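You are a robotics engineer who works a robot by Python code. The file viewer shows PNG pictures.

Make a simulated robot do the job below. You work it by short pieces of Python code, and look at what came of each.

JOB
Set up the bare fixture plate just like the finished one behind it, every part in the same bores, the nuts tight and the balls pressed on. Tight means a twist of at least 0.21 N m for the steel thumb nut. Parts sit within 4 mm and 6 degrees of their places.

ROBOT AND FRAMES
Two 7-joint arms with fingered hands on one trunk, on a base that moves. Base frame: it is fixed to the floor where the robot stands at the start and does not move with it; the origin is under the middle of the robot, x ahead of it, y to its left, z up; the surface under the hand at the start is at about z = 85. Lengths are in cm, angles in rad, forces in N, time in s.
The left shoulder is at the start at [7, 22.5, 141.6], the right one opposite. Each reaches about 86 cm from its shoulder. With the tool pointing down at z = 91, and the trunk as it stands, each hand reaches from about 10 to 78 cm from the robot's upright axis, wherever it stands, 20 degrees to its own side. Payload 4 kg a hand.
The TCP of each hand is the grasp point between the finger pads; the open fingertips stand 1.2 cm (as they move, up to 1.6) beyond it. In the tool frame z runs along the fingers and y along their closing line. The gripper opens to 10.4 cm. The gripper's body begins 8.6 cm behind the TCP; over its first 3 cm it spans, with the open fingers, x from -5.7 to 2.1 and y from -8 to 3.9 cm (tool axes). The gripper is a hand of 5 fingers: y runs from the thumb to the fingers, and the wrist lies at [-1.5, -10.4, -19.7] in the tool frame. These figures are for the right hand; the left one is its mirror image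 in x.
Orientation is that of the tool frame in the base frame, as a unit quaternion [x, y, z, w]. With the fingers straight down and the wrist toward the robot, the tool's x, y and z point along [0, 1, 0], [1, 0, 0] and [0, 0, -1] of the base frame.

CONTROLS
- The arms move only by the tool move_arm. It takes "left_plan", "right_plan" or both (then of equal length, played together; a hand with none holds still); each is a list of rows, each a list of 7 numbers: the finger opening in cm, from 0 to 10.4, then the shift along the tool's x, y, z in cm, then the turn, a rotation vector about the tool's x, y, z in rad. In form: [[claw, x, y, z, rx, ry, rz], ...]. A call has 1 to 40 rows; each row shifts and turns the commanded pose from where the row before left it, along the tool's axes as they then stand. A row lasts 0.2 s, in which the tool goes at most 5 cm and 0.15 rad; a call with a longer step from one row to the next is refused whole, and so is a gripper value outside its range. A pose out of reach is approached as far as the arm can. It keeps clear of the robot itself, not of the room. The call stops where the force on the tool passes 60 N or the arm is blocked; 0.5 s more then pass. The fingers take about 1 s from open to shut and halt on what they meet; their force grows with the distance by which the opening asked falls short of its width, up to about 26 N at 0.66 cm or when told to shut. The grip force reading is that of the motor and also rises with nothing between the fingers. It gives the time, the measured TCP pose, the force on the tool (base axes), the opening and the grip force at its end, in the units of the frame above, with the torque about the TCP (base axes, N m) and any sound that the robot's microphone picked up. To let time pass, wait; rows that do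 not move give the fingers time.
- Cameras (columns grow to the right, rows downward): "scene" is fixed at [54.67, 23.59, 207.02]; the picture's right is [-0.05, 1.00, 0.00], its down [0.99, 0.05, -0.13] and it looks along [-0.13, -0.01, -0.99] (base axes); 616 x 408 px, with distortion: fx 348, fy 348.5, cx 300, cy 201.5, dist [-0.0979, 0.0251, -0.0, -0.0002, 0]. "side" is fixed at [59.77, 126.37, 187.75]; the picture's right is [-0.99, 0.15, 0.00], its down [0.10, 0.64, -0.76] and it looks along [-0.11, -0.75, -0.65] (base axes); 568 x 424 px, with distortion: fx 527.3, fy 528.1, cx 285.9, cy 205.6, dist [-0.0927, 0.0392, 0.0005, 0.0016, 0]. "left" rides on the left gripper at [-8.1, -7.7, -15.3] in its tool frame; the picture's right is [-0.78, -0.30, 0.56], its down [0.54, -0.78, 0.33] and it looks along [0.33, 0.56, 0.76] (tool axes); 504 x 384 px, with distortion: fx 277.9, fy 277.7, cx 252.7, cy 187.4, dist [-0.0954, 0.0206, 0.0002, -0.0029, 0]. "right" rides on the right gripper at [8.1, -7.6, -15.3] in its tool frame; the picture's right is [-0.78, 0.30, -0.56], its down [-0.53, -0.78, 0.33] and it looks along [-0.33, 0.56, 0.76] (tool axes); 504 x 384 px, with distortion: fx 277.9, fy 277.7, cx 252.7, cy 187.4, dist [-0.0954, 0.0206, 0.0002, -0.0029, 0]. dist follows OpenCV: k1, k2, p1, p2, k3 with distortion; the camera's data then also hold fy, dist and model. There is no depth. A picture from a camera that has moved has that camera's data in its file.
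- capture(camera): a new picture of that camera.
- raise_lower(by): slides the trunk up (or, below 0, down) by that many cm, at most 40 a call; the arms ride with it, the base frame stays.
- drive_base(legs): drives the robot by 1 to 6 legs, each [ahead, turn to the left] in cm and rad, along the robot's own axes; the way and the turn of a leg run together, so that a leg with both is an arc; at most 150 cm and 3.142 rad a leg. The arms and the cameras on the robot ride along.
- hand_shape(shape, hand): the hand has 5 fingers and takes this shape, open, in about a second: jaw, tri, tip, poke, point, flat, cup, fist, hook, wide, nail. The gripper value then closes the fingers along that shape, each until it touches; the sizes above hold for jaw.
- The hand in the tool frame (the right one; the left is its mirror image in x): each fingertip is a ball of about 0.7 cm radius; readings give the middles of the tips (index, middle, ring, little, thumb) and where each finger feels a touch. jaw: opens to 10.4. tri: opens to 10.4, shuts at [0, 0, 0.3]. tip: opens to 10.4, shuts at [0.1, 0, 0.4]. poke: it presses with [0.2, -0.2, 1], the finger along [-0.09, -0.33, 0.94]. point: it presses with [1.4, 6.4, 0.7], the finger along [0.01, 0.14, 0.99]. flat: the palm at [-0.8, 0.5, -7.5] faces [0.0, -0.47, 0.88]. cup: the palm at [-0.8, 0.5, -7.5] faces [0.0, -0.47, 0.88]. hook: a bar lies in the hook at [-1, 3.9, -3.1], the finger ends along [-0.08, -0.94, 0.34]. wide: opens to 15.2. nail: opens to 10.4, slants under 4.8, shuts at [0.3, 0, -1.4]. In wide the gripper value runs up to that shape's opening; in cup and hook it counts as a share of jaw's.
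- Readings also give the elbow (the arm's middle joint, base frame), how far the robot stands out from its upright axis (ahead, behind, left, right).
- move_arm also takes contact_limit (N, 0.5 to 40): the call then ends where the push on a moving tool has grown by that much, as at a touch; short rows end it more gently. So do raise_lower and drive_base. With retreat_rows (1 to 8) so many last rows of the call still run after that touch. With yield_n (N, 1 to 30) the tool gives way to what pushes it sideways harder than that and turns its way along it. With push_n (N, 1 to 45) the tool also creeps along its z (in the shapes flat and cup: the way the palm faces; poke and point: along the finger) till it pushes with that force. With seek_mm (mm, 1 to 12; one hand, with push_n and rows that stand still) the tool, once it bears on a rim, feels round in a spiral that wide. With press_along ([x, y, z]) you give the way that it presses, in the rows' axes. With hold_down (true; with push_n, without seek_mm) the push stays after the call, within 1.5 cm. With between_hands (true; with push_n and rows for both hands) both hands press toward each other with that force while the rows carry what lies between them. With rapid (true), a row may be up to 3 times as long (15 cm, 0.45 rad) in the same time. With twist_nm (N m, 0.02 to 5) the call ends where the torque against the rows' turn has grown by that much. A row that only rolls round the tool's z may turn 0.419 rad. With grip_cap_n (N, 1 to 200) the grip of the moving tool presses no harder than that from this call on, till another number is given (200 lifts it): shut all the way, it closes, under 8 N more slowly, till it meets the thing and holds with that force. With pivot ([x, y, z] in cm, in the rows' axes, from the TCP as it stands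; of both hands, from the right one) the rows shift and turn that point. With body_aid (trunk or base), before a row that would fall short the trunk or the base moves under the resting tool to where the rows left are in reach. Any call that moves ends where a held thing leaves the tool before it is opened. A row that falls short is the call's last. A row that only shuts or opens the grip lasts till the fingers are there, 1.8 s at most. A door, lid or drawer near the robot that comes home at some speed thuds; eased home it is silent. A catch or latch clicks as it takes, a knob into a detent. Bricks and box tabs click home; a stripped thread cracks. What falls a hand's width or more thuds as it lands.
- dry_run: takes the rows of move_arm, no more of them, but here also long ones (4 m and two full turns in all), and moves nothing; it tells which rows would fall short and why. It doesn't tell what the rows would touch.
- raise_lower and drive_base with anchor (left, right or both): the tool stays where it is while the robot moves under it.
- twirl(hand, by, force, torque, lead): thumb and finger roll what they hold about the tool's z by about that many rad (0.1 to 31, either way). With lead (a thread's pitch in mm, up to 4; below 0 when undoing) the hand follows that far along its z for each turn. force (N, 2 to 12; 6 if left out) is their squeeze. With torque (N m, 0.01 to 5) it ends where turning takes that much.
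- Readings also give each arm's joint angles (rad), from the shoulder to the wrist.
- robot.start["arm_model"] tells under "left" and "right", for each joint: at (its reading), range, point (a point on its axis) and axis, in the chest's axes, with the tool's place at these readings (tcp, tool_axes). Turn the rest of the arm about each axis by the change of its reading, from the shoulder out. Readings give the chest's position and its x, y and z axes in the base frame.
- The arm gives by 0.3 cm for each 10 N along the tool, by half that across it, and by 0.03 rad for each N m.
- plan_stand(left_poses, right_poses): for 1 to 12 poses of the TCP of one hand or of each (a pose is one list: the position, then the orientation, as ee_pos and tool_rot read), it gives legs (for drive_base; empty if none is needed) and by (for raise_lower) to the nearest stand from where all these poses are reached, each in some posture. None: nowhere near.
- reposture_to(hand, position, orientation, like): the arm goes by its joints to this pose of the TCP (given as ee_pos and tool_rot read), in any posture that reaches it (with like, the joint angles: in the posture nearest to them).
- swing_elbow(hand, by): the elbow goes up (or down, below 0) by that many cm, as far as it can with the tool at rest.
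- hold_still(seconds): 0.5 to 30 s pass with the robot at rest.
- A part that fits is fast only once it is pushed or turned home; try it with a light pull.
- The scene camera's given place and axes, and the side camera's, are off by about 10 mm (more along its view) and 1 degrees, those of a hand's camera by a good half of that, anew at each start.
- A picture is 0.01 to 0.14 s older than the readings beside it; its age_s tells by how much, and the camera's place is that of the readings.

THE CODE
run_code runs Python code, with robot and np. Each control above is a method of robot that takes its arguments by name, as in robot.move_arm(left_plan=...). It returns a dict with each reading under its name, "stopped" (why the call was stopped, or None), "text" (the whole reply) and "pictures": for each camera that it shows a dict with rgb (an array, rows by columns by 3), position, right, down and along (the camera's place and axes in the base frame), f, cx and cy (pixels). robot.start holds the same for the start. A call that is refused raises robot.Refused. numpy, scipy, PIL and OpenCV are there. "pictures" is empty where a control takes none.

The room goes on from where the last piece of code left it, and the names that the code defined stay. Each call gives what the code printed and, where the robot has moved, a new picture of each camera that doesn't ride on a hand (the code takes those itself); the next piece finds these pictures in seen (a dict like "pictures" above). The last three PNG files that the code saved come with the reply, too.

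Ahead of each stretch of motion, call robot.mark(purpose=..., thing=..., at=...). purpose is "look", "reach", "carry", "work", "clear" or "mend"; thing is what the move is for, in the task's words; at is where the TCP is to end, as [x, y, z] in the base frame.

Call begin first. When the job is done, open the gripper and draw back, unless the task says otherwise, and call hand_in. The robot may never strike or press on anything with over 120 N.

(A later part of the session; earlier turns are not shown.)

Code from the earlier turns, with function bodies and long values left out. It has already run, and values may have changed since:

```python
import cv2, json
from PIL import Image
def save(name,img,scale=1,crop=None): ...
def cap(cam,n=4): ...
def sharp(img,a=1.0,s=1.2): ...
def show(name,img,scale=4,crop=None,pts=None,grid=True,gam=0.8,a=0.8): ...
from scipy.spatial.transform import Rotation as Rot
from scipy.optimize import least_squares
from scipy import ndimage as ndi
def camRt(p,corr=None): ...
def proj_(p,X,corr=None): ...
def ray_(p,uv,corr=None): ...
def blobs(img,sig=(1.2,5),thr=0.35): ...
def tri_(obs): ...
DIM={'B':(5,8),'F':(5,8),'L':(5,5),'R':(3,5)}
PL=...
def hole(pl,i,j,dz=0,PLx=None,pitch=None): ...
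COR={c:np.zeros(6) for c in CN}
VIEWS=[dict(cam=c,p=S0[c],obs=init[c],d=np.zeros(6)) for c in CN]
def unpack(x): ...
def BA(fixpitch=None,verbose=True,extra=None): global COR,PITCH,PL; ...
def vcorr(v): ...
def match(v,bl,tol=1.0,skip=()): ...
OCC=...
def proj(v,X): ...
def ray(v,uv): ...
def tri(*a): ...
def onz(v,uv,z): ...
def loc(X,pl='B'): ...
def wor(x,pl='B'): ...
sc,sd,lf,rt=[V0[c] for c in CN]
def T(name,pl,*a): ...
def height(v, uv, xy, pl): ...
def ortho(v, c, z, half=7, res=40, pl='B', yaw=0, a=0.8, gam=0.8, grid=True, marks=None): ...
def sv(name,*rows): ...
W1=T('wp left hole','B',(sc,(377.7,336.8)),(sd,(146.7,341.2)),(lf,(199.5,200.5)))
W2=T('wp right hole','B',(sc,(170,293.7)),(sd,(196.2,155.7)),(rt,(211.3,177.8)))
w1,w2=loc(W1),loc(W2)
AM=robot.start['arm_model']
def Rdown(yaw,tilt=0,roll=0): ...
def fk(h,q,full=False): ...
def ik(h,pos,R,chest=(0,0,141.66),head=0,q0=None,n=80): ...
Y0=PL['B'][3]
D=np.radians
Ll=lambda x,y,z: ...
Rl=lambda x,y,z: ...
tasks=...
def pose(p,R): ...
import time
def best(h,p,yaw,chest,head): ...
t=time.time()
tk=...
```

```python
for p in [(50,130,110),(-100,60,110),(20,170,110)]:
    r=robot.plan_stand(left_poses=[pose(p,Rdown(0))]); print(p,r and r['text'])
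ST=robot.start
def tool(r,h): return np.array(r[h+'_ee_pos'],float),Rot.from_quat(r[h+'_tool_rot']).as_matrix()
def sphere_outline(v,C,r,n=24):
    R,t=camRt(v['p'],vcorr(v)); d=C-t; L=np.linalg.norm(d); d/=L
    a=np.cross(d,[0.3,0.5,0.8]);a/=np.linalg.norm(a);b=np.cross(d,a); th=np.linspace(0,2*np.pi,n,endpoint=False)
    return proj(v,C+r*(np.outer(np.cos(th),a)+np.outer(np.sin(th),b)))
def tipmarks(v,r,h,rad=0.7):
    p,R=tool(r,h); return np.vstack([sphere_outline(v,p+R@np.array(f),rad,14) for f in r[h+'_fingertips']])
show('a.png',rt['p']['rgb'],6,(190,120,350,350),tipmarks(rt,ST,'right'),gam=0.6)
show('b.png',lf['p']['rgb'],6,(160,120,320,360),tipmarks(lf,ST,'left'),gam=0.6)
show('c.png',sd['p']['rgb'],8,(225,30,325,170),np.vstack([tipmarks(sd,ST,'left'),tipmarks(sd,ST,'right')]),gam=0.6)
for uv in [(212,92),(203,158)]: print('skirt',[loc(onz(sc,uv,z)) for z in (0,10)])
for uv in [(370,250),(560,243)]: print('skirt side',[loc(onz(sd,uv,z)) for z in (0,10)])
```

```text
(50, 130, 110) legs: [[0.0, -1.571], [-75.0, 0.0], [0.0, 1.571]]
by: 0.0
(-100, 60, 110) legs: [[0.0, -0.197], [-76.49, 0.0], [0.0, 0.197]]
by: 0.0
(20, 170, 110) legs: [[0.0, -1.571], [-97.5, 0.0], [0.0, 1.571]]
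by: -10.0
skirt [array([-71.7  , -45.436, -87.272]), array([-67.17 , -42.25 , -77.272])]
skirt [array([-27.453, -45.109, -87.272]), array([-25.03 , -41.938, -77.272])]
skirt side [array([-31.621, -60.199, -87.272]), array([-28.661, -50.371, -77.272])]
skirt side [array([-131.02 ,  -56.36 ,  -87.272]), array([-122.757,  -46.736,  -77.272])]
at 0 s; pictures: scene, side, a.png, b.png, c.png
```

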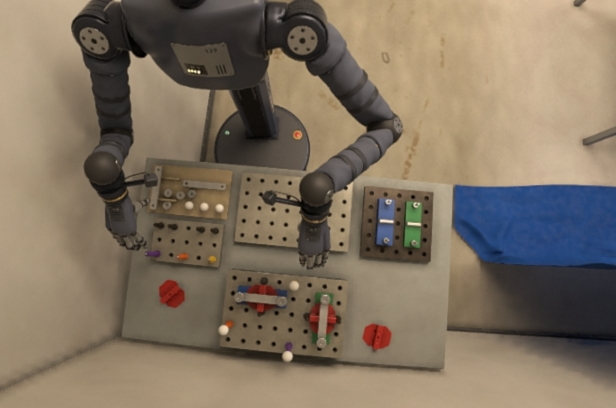

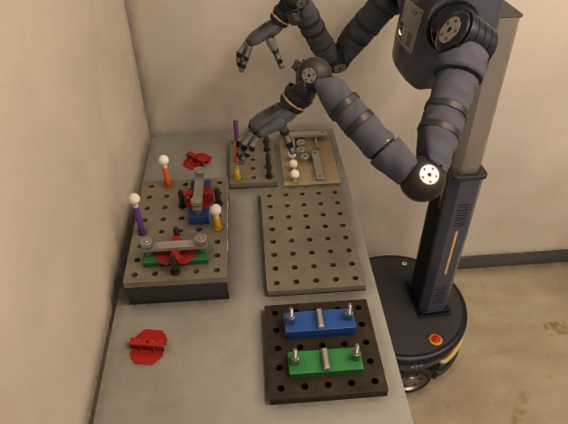

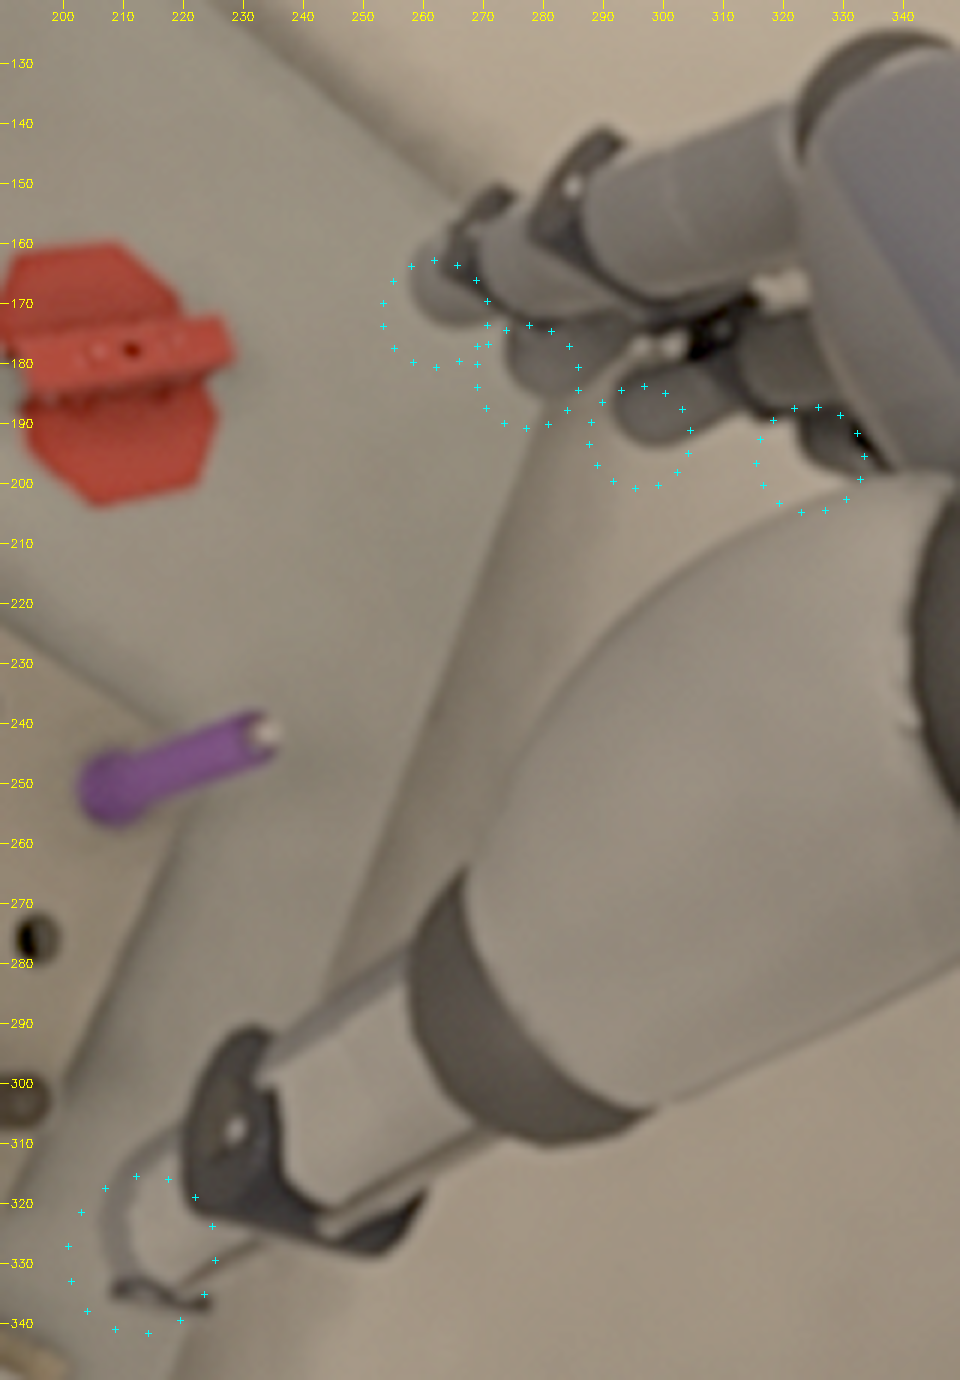

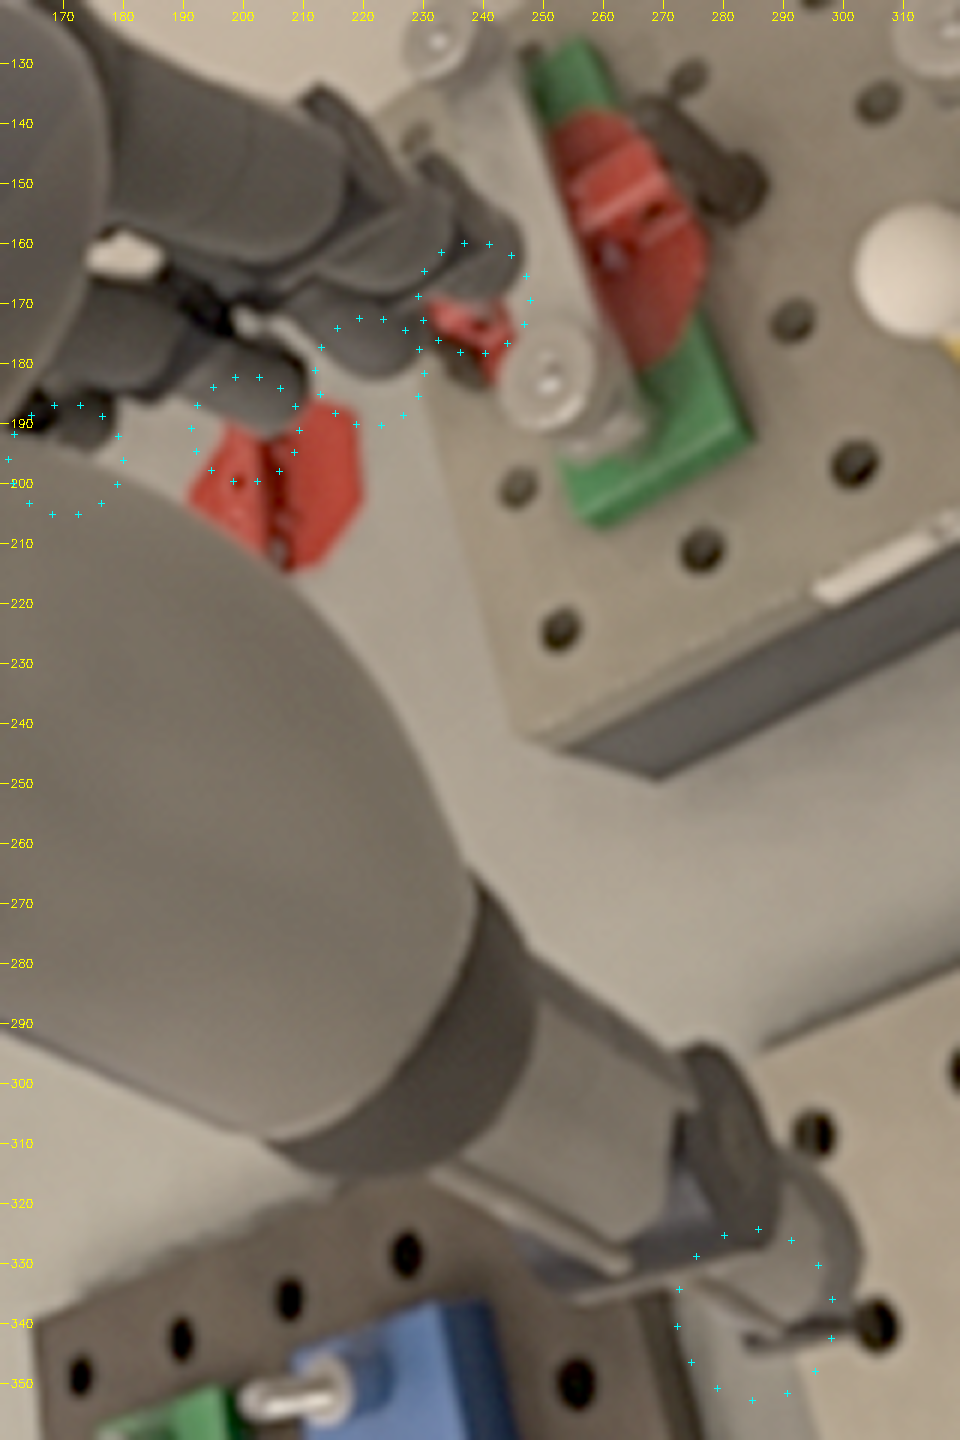

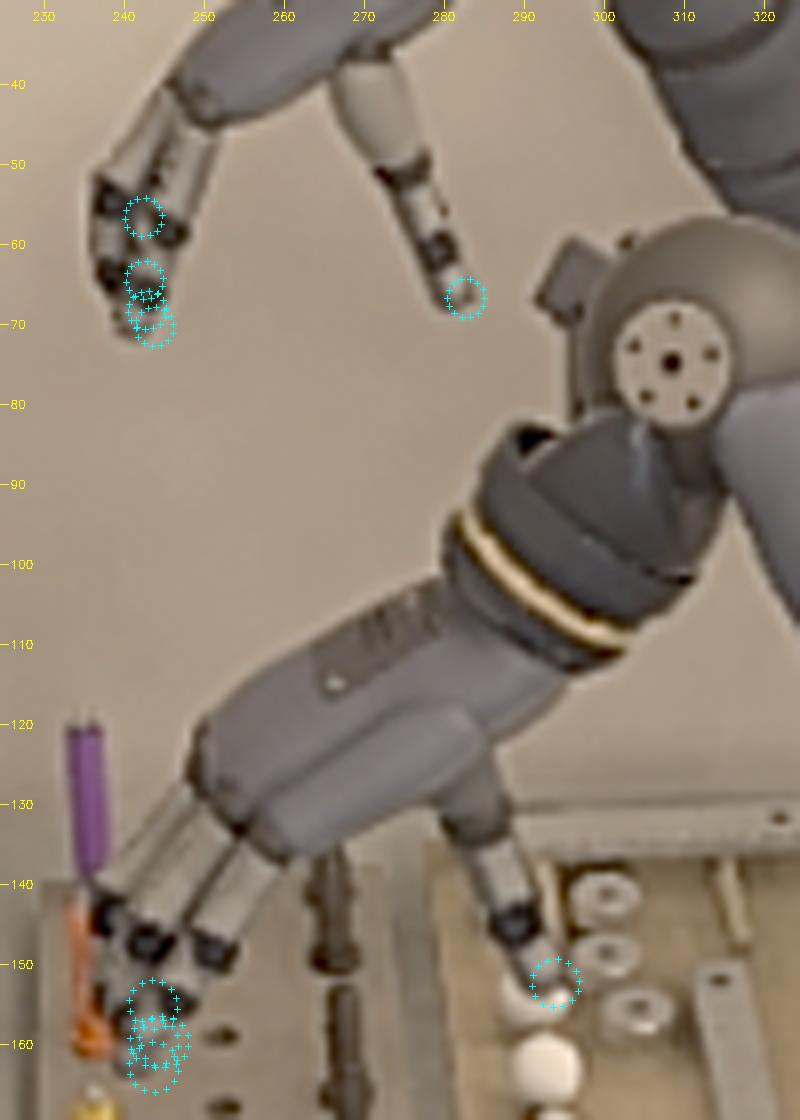

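```python
tk=[('left','bP',Ll(10,5,1.6),[-90]),('left','bT',(5,10,1.6),[0]),('left','gP',Ll(10,15,1.3),[-90]),('left','gT',(10,30,1.3),[-90]),
('left','wLT',(10,30,3),[0]),
('right','wR',(43.1,-23.16,0),[48]),('right','wRT',(5,10,4),[90]),
('right','pin0',Rl(0,0,4),[20]),('right','pinT',(10,35,4),[60,80]),('right','pinT0',(0,10,4),[45]),
('right','sA',(3.33,-16,0),[0]),('right','sAT',(10,30,5),[90]),('right','sB',(6,-33.5,1),[-90]),('right','sBT',(5,10,6),[0]),('right','nut',(7.5,-28.7,0),[20]),('right','nutT',(16.6,30,6),[60]),('right','nutT',(3.4,30,6),[70])]
for st in [(10,15,0,2),(13,15,0,2),(13,18,0,2),(13,18,-0.1,2),(15,18,0,2),(15,21,0,2),(13,15,0.1,2),(12,20,-0.1,2)]:
    print(st,'wL',[round(best('left',(50.75,50.34,0),82,(st[0],st[1],141.66+dz),st[2])[0],2) for dz in (-10,-15,-20,-25)])
    print('   ',' '.join(f"{n}:"+'/'.join(f"{best(h,p,y,(st[0],st[1],141.66+st[3]),st[2])[0]:.2f}" for y in ys) for h,n,p,ys in tk))
st=(13,18,0,2)
for h,n,p,ys in tk:
    b=best(h,p,ys[0],(st[0],st[1],141.66+st[3]),st[2]); print(n,b[1].round(2),b[2].round(0))
```

```text
(10, 15, 0, 2) wL [np.float64(-0.44), np.float64(-0.26), np.float64(-0.09), np.float64(-0.02)]
    bP:0.85 bT:0.65 gP:0.65 gT:0.79 wLT:0.46 wR:-0.16 wRT:0.57 pin0:0.75 pinT:0.26/0.28 pinT0:0.43 sA:0.34 sAT:0.41 sB:0.54 sBT:0.49 nut:0.56 nutT:0.37 nutT:0.43
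(13, 15, 0, 2) wL [np.float64(-0.09), np.float64(0.12), np.float64(0.31), np.float64(0.42)]
    bP:0.91 bT:0.66 gP:0.69 gT:0.71 wLT:0.42 wR:0.17 wRT:0.52 pin0:0.63 pinT:0.27/0.29 pinT0:0.41 sA:0.26 sAT:0.43 sB:0.53 sBT:0.47 nut:0.51 nutT:0.39 nutT:0.43
(13, 18, 0, 2) wL [np.float64(-0.11), np.float64(0.14), np.float64(0.33), np.float64(0.38)]
    bP:0.97 bT:0.58 gP:0.75 gT:0.70 wLT:0.44 wR:-0.12 wRT:0.49 pin0:0.65 pinT:0.35/0.37 pinT0:0.38 sA:0.28 sAT:0.50 sB:0.55 sBT:0.41 nut:0.55 nutT:0.46 nutT:0.51
(13, 18, -0.1, 2) wL [np.float64(0.18), np.float64(0.4), np.float64(0.43), np.float64(0.35)]
    bP:0.82 bT:0.60 gP:0.79 gT:0.66 wLT:0.41 wR:-0.20 wRT:0.54 pin0:0.81 pinT:0.29/0.31 pinT0:0.40 sA:0.35 sAT:0.43 sB:0.57 sBT:0.44 nut:0.42 nutT:0.39 nutT:0.47
(15, 18, 0, 2) wL [np.float64(0.16), np.float64(0.38), np.float64(0.38), np.float64(0.33)]
    bP:0.93 bT:0.59 gP:0.78 gT:0.66 wLT:0.41 wR:0.21 wRT:0.46 pin0:0.58 pinT:0.36/0.38 pinT0:0.37 sA:0.23 sAT:0.51 sB:0.53 sBT:0.40 nut:0.52 nutT:0.47 nutT:0.52
(15, 21, 0, 2) wL [np.float64(0.15), np.float64(0.38), np.float64(0.34), np.float64(0.3)]
    bP:0.87 bT:0.50 gP:0.85 gT:0.65 wLT:0.44 wR:-0.06 wRT:0.44 pin0:0.61 pinT:0.43/0.46 pinT0:0.34 sA:0.26 sAT:0.59 sB:0.55 sBT:0.36 nut:0.55 nutT:0.54 nutT:0.59
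(13, 15, 0.1, 2) wL [np.float64(-0.32), np.float64(-0.18), np.float64(-0.1), np.float64(0.14)]
    bP:0.84 bT:0.63 gP:0.64 gT:0.77 wLT:0.45 wR:0.34 wRT:0.47 pin0:0.49 pinT:0.33/0.36 pinT0:0.40 sA:0.20 sAT:0.50 sB:0.49 sBT:0.45 nut:0.46 nutT:0.45 nutT:0.48
(12, 20, -0.1, 2) wL [np.float64(0.01), np.float64(0.3), np.float64(0.43), np.float64(0.35)]
    bP:0.90 bT:0.55 gP:0.83 gT:0.67 wLT:0.43 wR:-0.40 wRT:0.54 pin0:0.87 pinT:0.34/0.35 pinT0:0.38 sA:0.39 sAT:0.48 sB:0.59 sBT:0.41 nut:0.47 nutT:0.44 nutT:0.51
bP [-0.1   1.01 -0.49  1.54  1.69 -1.04 -1.76] [ 20.  68. 125.]
bT [-0.17  0.18 -1.22  1.78 -0.71 -1.32  1.26] [ 15.  44. 111.]
gP [-0.08  0.98 -0.32  1.23  1.75 -1.26 -2.04] [ 20.  68. 125.]
gT [ 0.14  0.84 -0.96  1.81  1.22 -0.81 -1.1 ] [ 24.  64. 121.]
wLT [-0.3   0.65 -0.81  2.08 -0.39 -1.04  1.1 ] [ 13.  59. 117.]
wR [ 0.78  0.44 -0.2   0.23  1.28 -0.97 -1.64] [ 42. -18. 124.]
wRT [-0.11  0.6  -0.85  2.02  0.7  -0.96 -0.72] [ 18. -22. 116.]
pin0 [-0.51  0.71  0.23  1.66  1.15 -0.72 -0.64] [ 10. -26. 121.]
pinT [ 0.21 -0.05 -1.25  1.5  -0.   -0.99  0.3 ] [ 27.  -1. 112.]
pinT0 [-0.48  0.55 -0.89  2.14 -0.29 -0.81  0.38] [  8. -20. 117.]
sA [-0.87 -0.02  0.31  2.    0.55 -0.56 -0.47] [ -4.  -5. 121.]
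sAT [ 0.29  0.1  -1.18  1.6   0.55 -1.02 -0.4 ] [ 30.  -6. 112.]
sB [-0.54  0.14  0.37  1.88 -0.34 -1.29  1.46] [  5. -10. 115.]
sBT [-0.43  0.32 -0.94  2.1  -0.74 -1.26  1.09] [  8. -13. 114.]
nut [-0.61  0.2   0.64  1.7   1.12 -0.98 -1.17] [  3. -12. 116.]
nutT [ 0.28  0.06 -1.11  1.59  0.19 -1.02  0.14] [ 30.  -5. 112.]
nutT [ 0.05  0.11 -1.24  1.79  0.03 -1.06  0.09] [ 22.  -6. 111.]
at 0 s; pictures: none, as the robot has not moved
```

```python
LAST=dict(ST)
def brief(r,hs=('left','right')):
    global LAST
    if 'left_ee_pos' in r or 'right_ee_pos' in r: LAST={**LAST,**{k:v for k,v in r.items() if k!='pictures'}}
    print('t',r.get('clock'),'stopped:',r.get('stopped'))
    for h in hs:
        p,R=tool(r,h); yaw=np.degrees(np.arctan2(R[1,1],R[0,1])-PL['B'][3])
        print(' ',h,'loc',loc(p).round(2),'yaw %.1f'%yaw,'zax',R[:,2].round(3),'F',r[h+'_ft_force'],'M',r[h+'_moment'],'open',r[h+'_opening'],'gf',r[h+'_gripper_force'],'elb',r[h+'_elbow'])
    known=('left_','right_','clock','trunk','robot x','stands','chest')
    for l in r['text'].split('\n'):
        if not l.startswith(known) or 'touch' in l or 'mean' in l: print('  >',l)
robot.mark(purpose='reach',thing='the stand in front of the bare fixture plate',at=[67.2,41.6,117.9])
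r=robot.drive_base(legs=[[0,0.819],[22.8,0],[0,-0.819]])
print(r['text']); brief(r)
```

```text
clock: 6.2
left_ee_pos: [66.87, 42.22, 117.96]
left_tool_rot: [0.703, 0.711, -0.001, 0.0]
left_ft_force: [-1.0, 0.3, -0.6]
left_moment: [-0.01, 0.0, -0.03]
left_opening: 10.37
left_gripper_force: 0.1
left_shape: jaw
left_fingertips: [[-0.7, 5.79, 0.29], [1.09, 5.89, 0.37], [2.9, 6.0, -0.04], [4.34, 5.71, -1.89], [0.07, -5.92, 0.17]]
left_joint angles: [0.565, 0.759, -0.419, 2.122, 0.639, -1.651, 0.661]
left_elbow: [36.59, 61.43, 121.98]
right_ee_pos: [64.59, -1.17, 119.06]
right_tool_rot: [0.703, 0.712, -0.001, -0.001]
right_ft_force: [-0.5, 0.1, 0.0]
right_moment: [-0.03, -0.02, -0.02]
right_opening: 10.39
right_gripper_force: 0.1
right_shape: jaw
right_fingertips: [[0.61, 5.75, 0.29], [-1.07, 5.93, 0.43], [-2.8, 5.89, 0.01], [-4.24, 5.74, -1.84], [0.02, -5.85, 0.24]]
right_joint angles: [0.478, 0.288, -0.274, 2.232, 0.248, -1.977, 0.426]
right_elbow: [39.06, -14.75, 114.27]
trunk travel left (down, up): [-91.1, 2.9]
robot x, y, heading: [15.2, 16.62, 0.014]
stands out: [59.4, 27.0, 52.7, 37.9]
chest position: [15.42, 16.59, 141.48]
chest axes: [[0.9999, 0.0122, -0.0002], [-0.0122, 0.9999, -0.0006], [0.0002, 0.0006, 1.0]]
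t 6.2 stopped: None
  left loc [34.75 40.46 30.69] yaw 3.5 zax [-0.001 -0.001 -1.   ] F [-1.0, 0.3, -0.6] M [-0.01, 0.0, -0.03] open 10.37 gf 0.1 elb [36.59, 61.43, 121.98]
  right loc [34.62 -2.99 31.79] yaw 3.6 zax [-0.003 -0.    -1.   ] F [-0.5, 0.1, 0.0] M [-0.03, -0.02, -0.02] open 10.39 gf 0.1 elb [39.06, -14.75, 114.27]
at 6 s; pictures: scene, side
```

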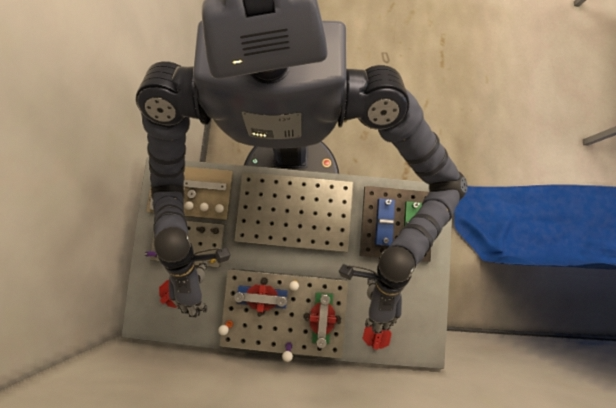

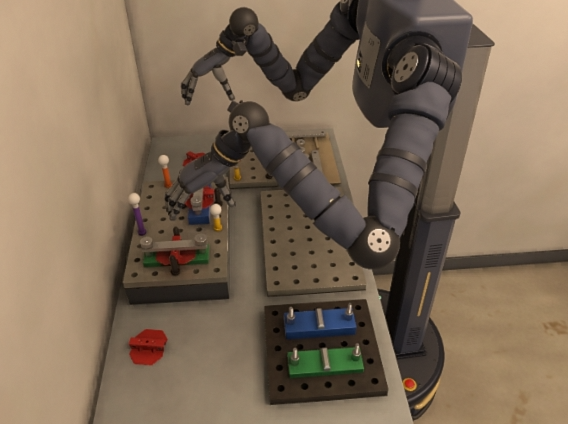

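```python
def blobs2(v,skip,tol=3.0):
    bl=np.vstack([b for b in (blobs(v['p']['rgb'],(1,k)) for k in (21,41)) if len(b)]) if v['cam'] in('left','right') else blobs(v['p']['rgb'],(1,9 if v['cam']=='scene' else 11))
    return bl
def holefit(v,pl,i,j,r=0.78,shift=(0,0)):
    # centre of a bore in a rectified patch; returns (uv, quality)
    c=hole(pl,i,j); R,t=camRt(v['p'],vcorr(v)); cc=(c-t)@R
    if cc[2]<3 or np.hypot(cc[0],cc[1])/cc[2]>1.35: return None
    H,W=v['p']['rgb'].shape[:2]
    g=v.setdefault('g',v['p']['rgb'].astype(np.float32).mean(2))
    th=np.linspace(0,2*np.pi,36,endpoint=False); rs=np.linspace(0.25,1.35,45)
    c=c+[shift[0],shift[1],0]
    for it in range(4):
        X=c+np.stack([np.outer(np.cos(th),rs),np.outer(np.sin(th),rs),np.zeros((36,45))],-1)
        uv=proj(v,X.reshape(-1,3))
        if uv.min()<1 or uv[:,0].max()>W-2 or uv[:,1].max()>H-2: return None
        I=ndi.map_coordinates(g,[uv[:,1],uv[:,0]],order=3).reshape(36,45)
        out=I[:,-6:].mean(1); inn=I[:,:6].mean(1)
        if np.median(out-inn)<0.2*np.median(out): return None
        dI=np.maximum(np.gradient(I,axis=1),0)**2; e=(dI*rs).sum(1)/np.maximum(dI.sum(1),1e-9)
        A=np.c_[np.cos(th),np.sin(th),np.ones(36)]; s=np.linalg.lstsq(A,e,rcond=None)[0]; res=e-A@s
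        c=c+[s[0],s[1],0]
    if res.std()>0.035 or out.std()>0.09*out.mean() or not 0.65<s[2]<0.92: return None
    return proj(v,c)[0],res.std(),s[2]
def refit(v,skip=None,shift=(0,0)):
    skip=OCC if skip is None else skip; o=[];rad=[]
    for pl,(a,b) in DIM.items():
        for i in range(a):
            for j in range(b):
                if (pl,i,j) in skip: continue
                q=holefit(v,pl,i,j,shift=shift)
                if q: o.append((pl,i,j,q[0][0],q[0][1])); rad.append(q[2])
    v['obs']=o; return len(o),(np.mean(rad) if rad else 0)
def view(cam,n=3,fit=True,add=False):
    v=dict(cam=cam,p=cap(cam,n),obs=[],d=np.zeros(6),r=dict(LAST))
    if fit and cam in('left','right'): selfcal(v)
    if add: VIEWS.append(v)
    return v
def selfcal(v,pr=True):
    refit(v)
    if len(v['obs'])>=2:
        for it in range(2):
            X=np.array([hole(*o[:3]) for o in v['obs']]); U=np.array([o[3:] for o in v['obs']])
            e0=proj_(v['p'],X,COR[v['cam']])-U
            s=least_squares(lambda d:np.r_[(proj_(v['p'],X,COR[v['cam']]+d)-U).ravel()/0.25,d/np.array([.07,.07,.07,.003,.003,.003])],np.zeros(6),loss='soft_l1',f_scale=2)
            v['d']=s.x
            if it==0: refit(v)
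            if len(v['obs'])<2: break
        if pr: print(v['cam'],'bores',len(X),'rms before %.2f after %.2f'%(np.sqrt((e0**2).mean()),np.sqrt(((proj(v,X)-U)**2).mean())),'d',s.x)
    elif pr: print(v['cam'],'bores',len(v['obs']))
for v in (lf,rt): print(len(v['obs']),refit(v))
l1=view('left',4,add=True); r1=view('right',4,add=True)
show('a.png',l1['p']['rgb'],3,None,[o[3:] for o in l1['obs']]); show('b.png',r1['p']['rgb'],3,None,[o[3:] for o in r1['obs']])
```

```text
38 (31, np.float64(0.7226223930212649))
18 (15, np.float64(0.708833889281535))
left bores 12 rms before 0.65 after 0.13 d [-0.128  0.102 -0.063  0.001 -0.     0.001]
right bores 17 rms before 1.37 after 0.10 d [ 0.012  0.038 -0.024  0.002 -0.005 -0.002]
at 6 s; pictures: a.png, b.png
```

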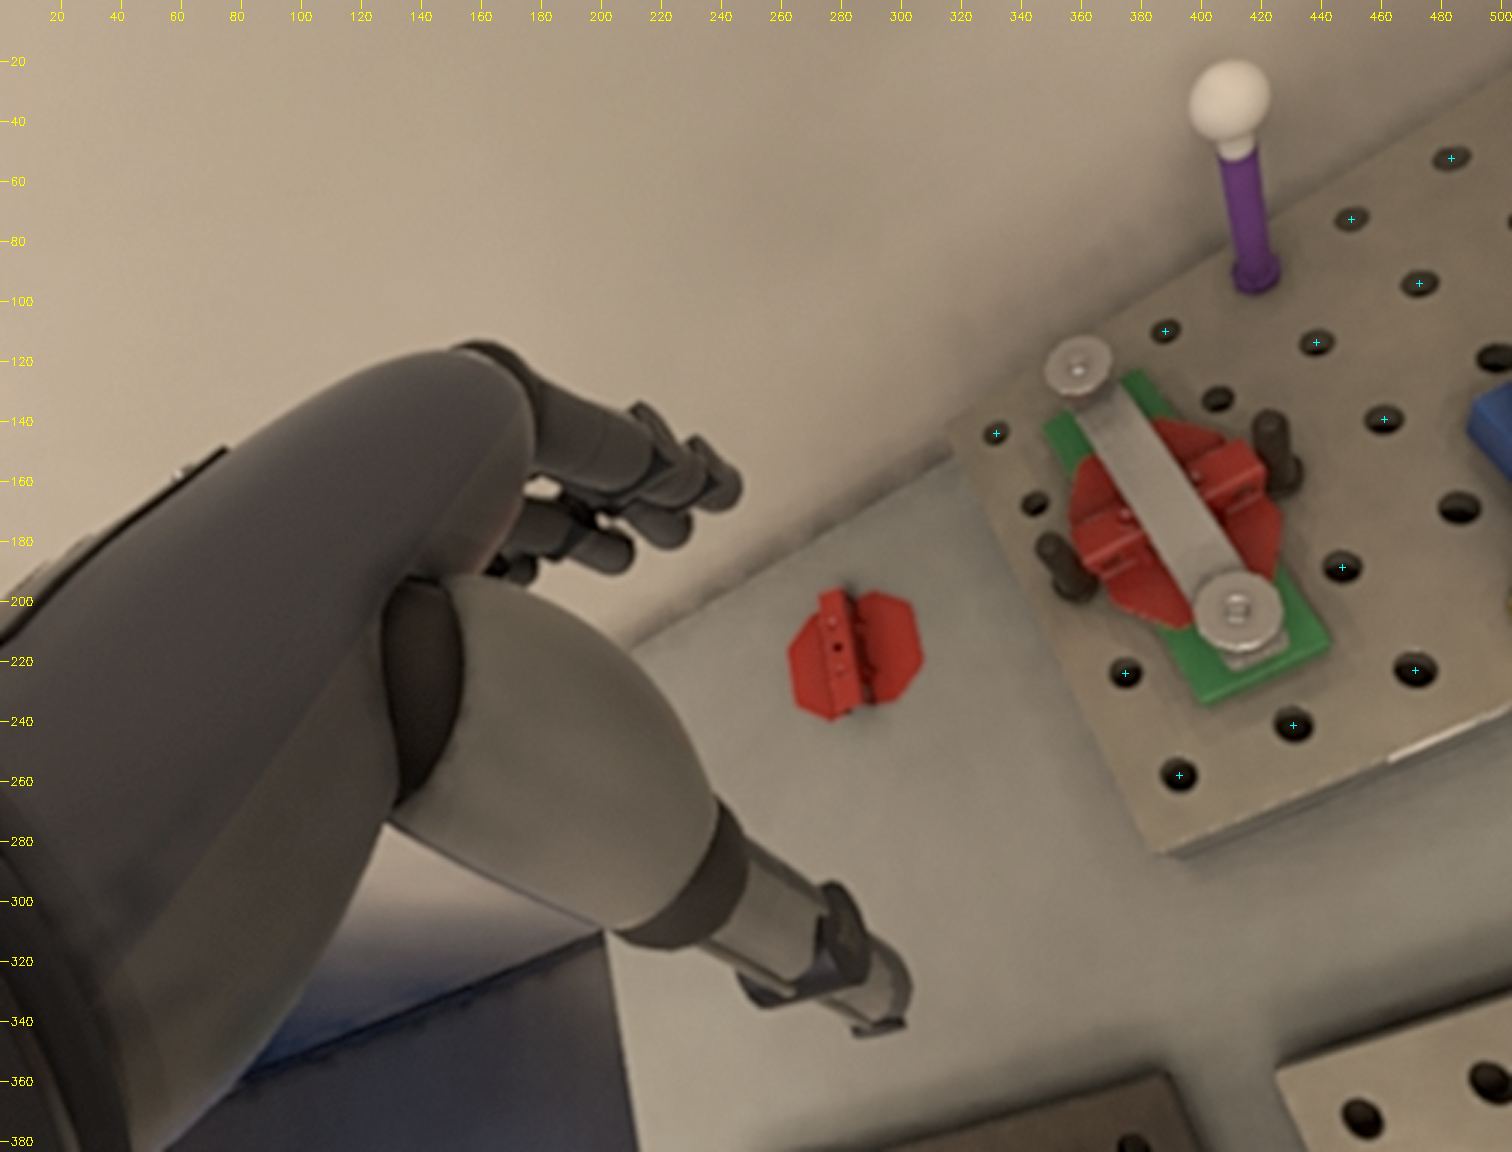

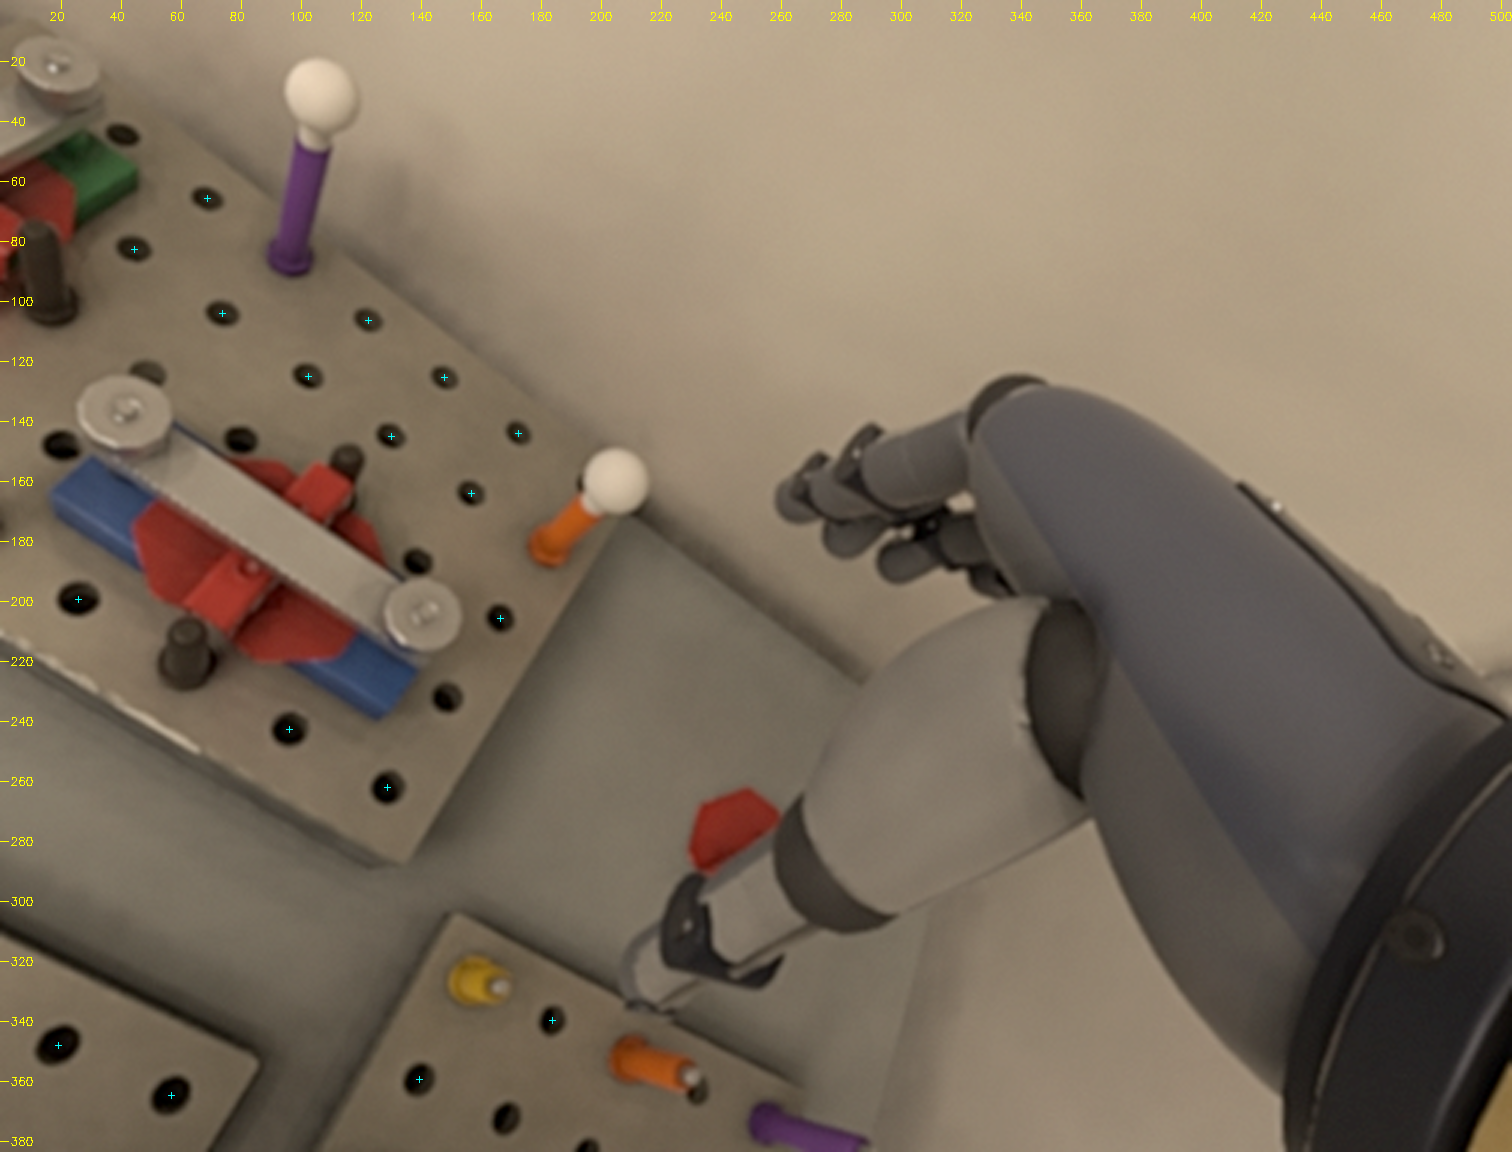

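```python
TIPOBS=[(rt,'right',ST,[(0,265.8,166.3),(1,281.3,178),(2,299.8,186),(4,218.5,322)]),(lf,'left',ST,[(0,238.7,161.5),(1,222,175),(2,203,184),(4,291,329)])]
def extra(PLx,p,C):
    r=[]
    for v,h,rd,ob in TIPOBS:
        tp,R=tool(rd,h)
        for k,u,w in ob:
            r+=list((proj_(v['p'],tp+R@np.array(rd[h+'_fingertips'][k]),C[h])[0]-[u,w])/(2.5 if k==4 else 1.8))
    for k in 'FLR': r+=[(PLx[k][3]-PLx['B'][3])/0.0003,(PLx[k][2]-PLx['B'][2]-(6 if k=='F' else 0))/0.02]
    return np.array(r)+0 if not TOUCH else np.r_[r,[(PLx['B'][2]-z)/s for z,s in TOUCH]]
TOUCH=[]
BA(5.0,extra=extra)
for v in VIEWS[2:]: print(v['d'])
sv('a.png',[ortho(l1,(10,30),3.35,(9,7),45,'F'),ortho(r1,(5,10),4.55,(9,9),45,'F')])
sv('b.png',[ortho(l1,(50.75,50.34),-0.1,(6,6),50),ortho(l1,(50.75,50.34),-1.5,(6,6),50)])
```

```text
B [29.713  3.917 87.162 -0.055] [0.092 0.11  0.111 0.002]
F [64.175  2.041 93.16  -0.055] [0.092 0.073 0.111 0.002]
L [33.145 48.32  87.165 -0.055] [0.118 0.112 0.113 0.002]
R [ 47.568 -26.591  87.166  -0.055] [0.125 0.09  0.113 0.002]
pitch 4.9999995984285155 9.99981906138633e-05
scene [ 0.415 -0.777 -2.689  0.007 -0.002  0.016]
side [-0.434  0.417  0.204  0.009 -0.018 -0.006]
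left [-0.237  0.872  1.099  0.007  0.006  0.002]
right [ 0.21   0.465 -0.103  0.002 -0.005  0.003]
[('scene', 71, 0.07), ('side', 67, 0.08), ('left', 31, 0.07), ('right', 15, 0.09), ('left', 12, 0.1), ('right', 17, 0.07)]
[ 0.018 -0.007  0.007 -0.     0.001 -0.   ]
[ 0.005  0.004  0.006 -0.     0.001  0.001]
[-0.015  0.001 -0.005  0.001 -0.    -0.   ]
[-0.009 -0.003 -0.01   0.001 -0.002 -0.001]
at 6 s; pictures: a.png, b.png
```

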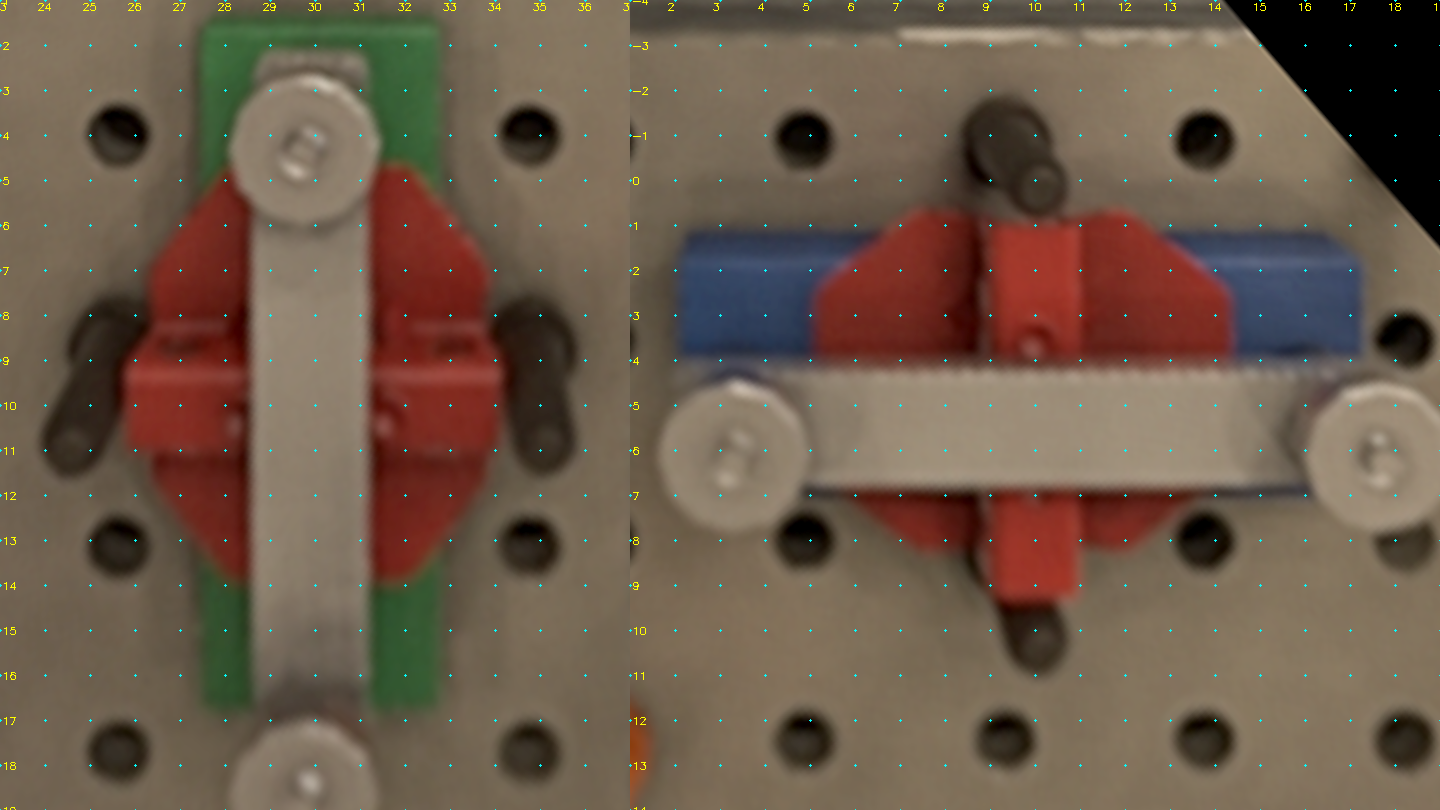

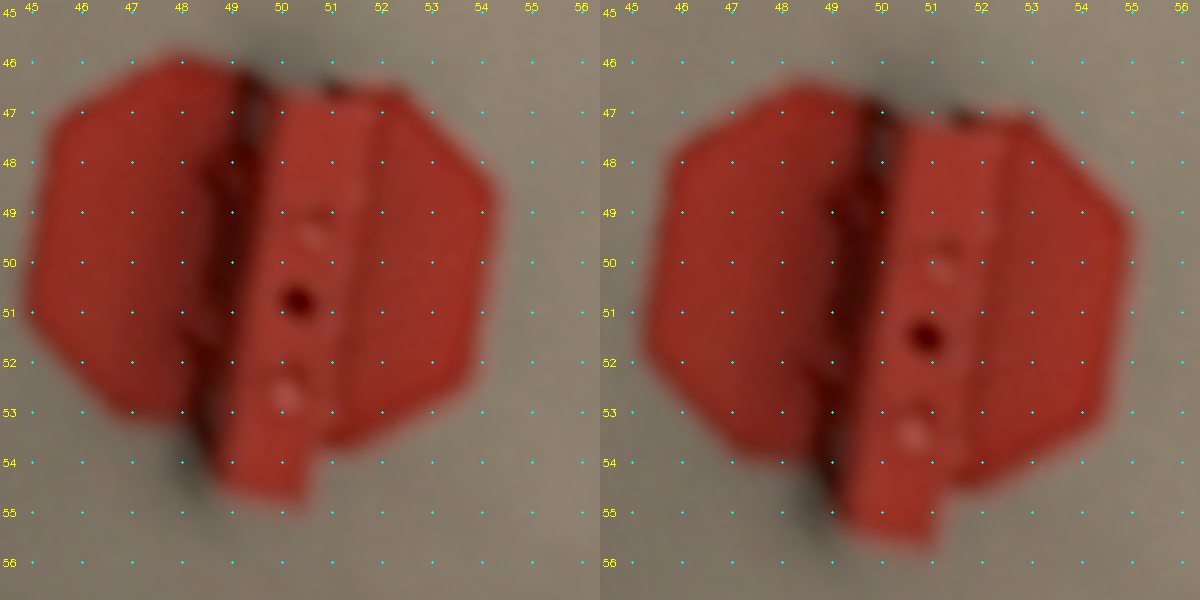

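```python
from scipy.spatial.transform import Slerp
def RY(deg,tilt=0,roll=0): return Rdown(PL['B'][3]+D(deg),tilt,roll)
GR={'left':10.4,'right':10.4}
def mkrows(h,wps,g=None,vmax=4.0,wmax=0.135,blend=3.0,start=None,vend=None,gspan=(0,0.7),n=None):
    # wps: list of (world pos, R); rounded corners, eased ends
    p0,R0=start if start is not None else tool(LAST,h)
    Ps=[p0]+[np.array(w[0],float) for w in wps]; Rs=[R0]
    for w in wps: Rs.append(Rs[-1] if w[1] is None else w[1])
    seg=[max(np.linalg.norm(Ps[i+1]-Ps[i])/(wps[i][2] if len(wps[i])>2 else vmax),np.linalg.norm(Rot.from_matrix(Rs[i].T@Rs[i+1]).as_rotvec())/wmax,1e-3) for i in range(len(wps))]
    K=np.r_[0,np.cumsum(seg)]; Ttot=K[-1]
    rv=np.array([Rot.from_matrix(R@R0.T).as_rotvec() for R in Rs])
    for i in range(1,len(rv)):
        a=np.linalg.norm(rv[i])
        if a>1e-6:
            alt=rv[i]*(1-2*np.pi/a)
            if np.linalg.norm(alt-rv[i-1])<np.linalg.norm(rv[i]-rv[i-1]): rv[i]=alt
    Q=np.c_[np.array(Ps),rv]
    w=min(blend*0.5,1.5) if Ttot>1.5 else 0
    N=n or max(1,int(np.ceil(Ttot+w)))
    out=[]
    for k in range(1,N+1):
        s=k/N*(Ttot+w); ss=np.clip(s-np.linspace(0,w,21),0,Ttot)
        out.append([np.interp(ss,K,Q[:,j]).mean() for j in range(6)])
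    rows=[];p,R=p0,R0; g0=GR[h]; g=g0 if g is None else g
    for k,o in enumerate(out):
        pn=np.array(o[:3]);Rn=Rot.from_rotvec(o[3:]).as_matrix()@R0
        a=np.clip(((k+1)/N-gspan[0])/(gspan[1]-gspan[0]),0,1)
        gg=g0+(g-g0)*a
        rows.append([float(gg),*map(float,R.T@(pn-p)),*map(float,Rot.from_matrix(R.T@Rn).as_rotvec())]); p,R=pn,Rn
    # opening steps under 0.3 go by way of a wider one: keep them larger
    last=g0
    for rw in rows:
        if abs(rw[0]-last)<0.35 or (0<abs(rw[0]-g)<0.35):
            rw[0]=float(g) if abs(rw[0]-g)<0.35 else float(last)
        last=rw[0]
    return rows
def dry(h,rows):
    r=robot.dry_run(**{h+'_plan':rows}); return r['text']
def mv(h,rows,**kw):
    r=robot.move_arm(**{h+'_plan':rows},**kw); GR[h]=rows[-1][0]; brief(r,(h,)); return r
def go(h,wps,g=None,check=True,kw={},**k):
    rows=mkrows(h,wps,g,**k)
    if check:
        d=robot.dry_run(**{h+'_plan':rows})
        if 'short' in d['text'] and not OKTXT(d['text']): print('DRY:',d['text']); raise RuntimeError('dry run')
    return mv(h,rows,**kw)
def mark(p,t,at): robot.mark(purpose=p,thing=t,at=[round(float(x),1) for x in at])
rows=mkrows('left',[(wor((10,5,12),'L'),RY(-90))],8.0)
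print(len(rows)); print(robot.dry_run(left_plan=rows))
```

```text
14
{'stopped': None, 'text': 'every row is in reach\nleft fingertips at the last pose, as now bent (base frame): [[42.4, 46.9, 98.9], [44.1, 46.7, 98.8], [45.8, 46.5, 99.2], [47.3, 46.7, 101.1], [43.6, 58.5, 99.0]]', 'every row is in reach': '', 'left fingertips at the last pose, as now bent (base frame)': [[42.4, 46.9, 98.9], [44.1, 46.7, 98.8], [45.8, 46.5, 99.2], [47.3, 46.7, 101.1], [43.6, 58.5, 99.0]], 'pictures': {}}
at 6 s; pictures: scene, side
```

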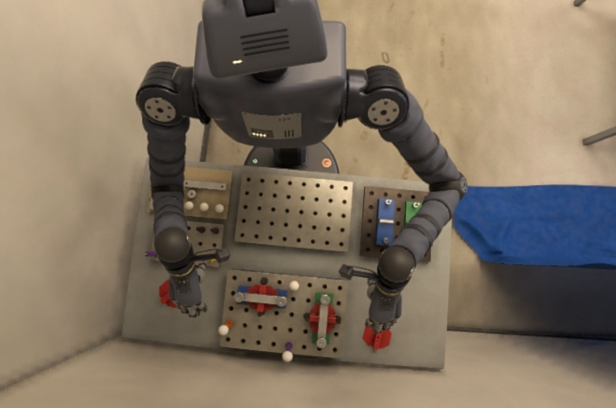

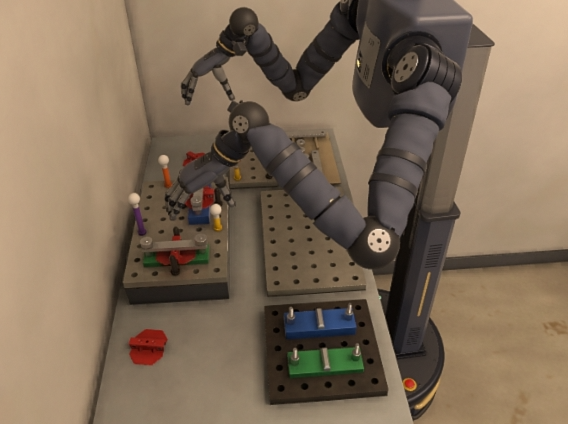

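```python
def go(h,wps,g=None,check=True,kw={},**k):
    rows=mkrows(h,wps,g,**k)
    if check:
        d=robot.dry_run(**{h+'_plan':rows})
        if 'every row is in reach' not in d['text']: print('DRY:',d['text']); raise RuntimeError('dry run')
    return mv(h,rows,**kw)
tgt=wor((10,5,11),'L')
mark('reach','blue block',wor((10,5,1.7),'L'))
r=go('left',[(tgt,RY(-90))],7.8)
print(r['left_fingertips'],r['left_joint angles'])
l2=view('left',4,add=True)
show('a.png',l2['p']['rgb'],3,None,[o[3:] for o in l2['obs']]+list(tipmarks(l2,LAST,'left')))
```

```text
t 9.5 stopped: None
  left loc [10.73 49.57 11.04] yaw -90.1 zax [ 0. -0. -1.] F [-0.2, 0.3, -0.4] M [0.02, -0.01, 0.02] open 7.86 gf 0.0 elb [17.46, 69.84, 130.45]
  > left joints allow a turn about the tool's z of: [2.269, -2.618]
[[-0.55, 4.57, 0.37], [1.07, 4.56, 0.4], [2.71, 4.7, -0.01], [4.36, 4.9, -1.39], [-0.03, -4.73, 0.29]] [-0.529, 1.206, 0.01, 1.885, 1.775, -1.117, -1.621]
left bores 33 rms before 0.40 after 0.06 d [ 0.01  -0.036  0.013  0.     0.001 -0.003]
at 10 s; pictures: scene, side, a.png
```

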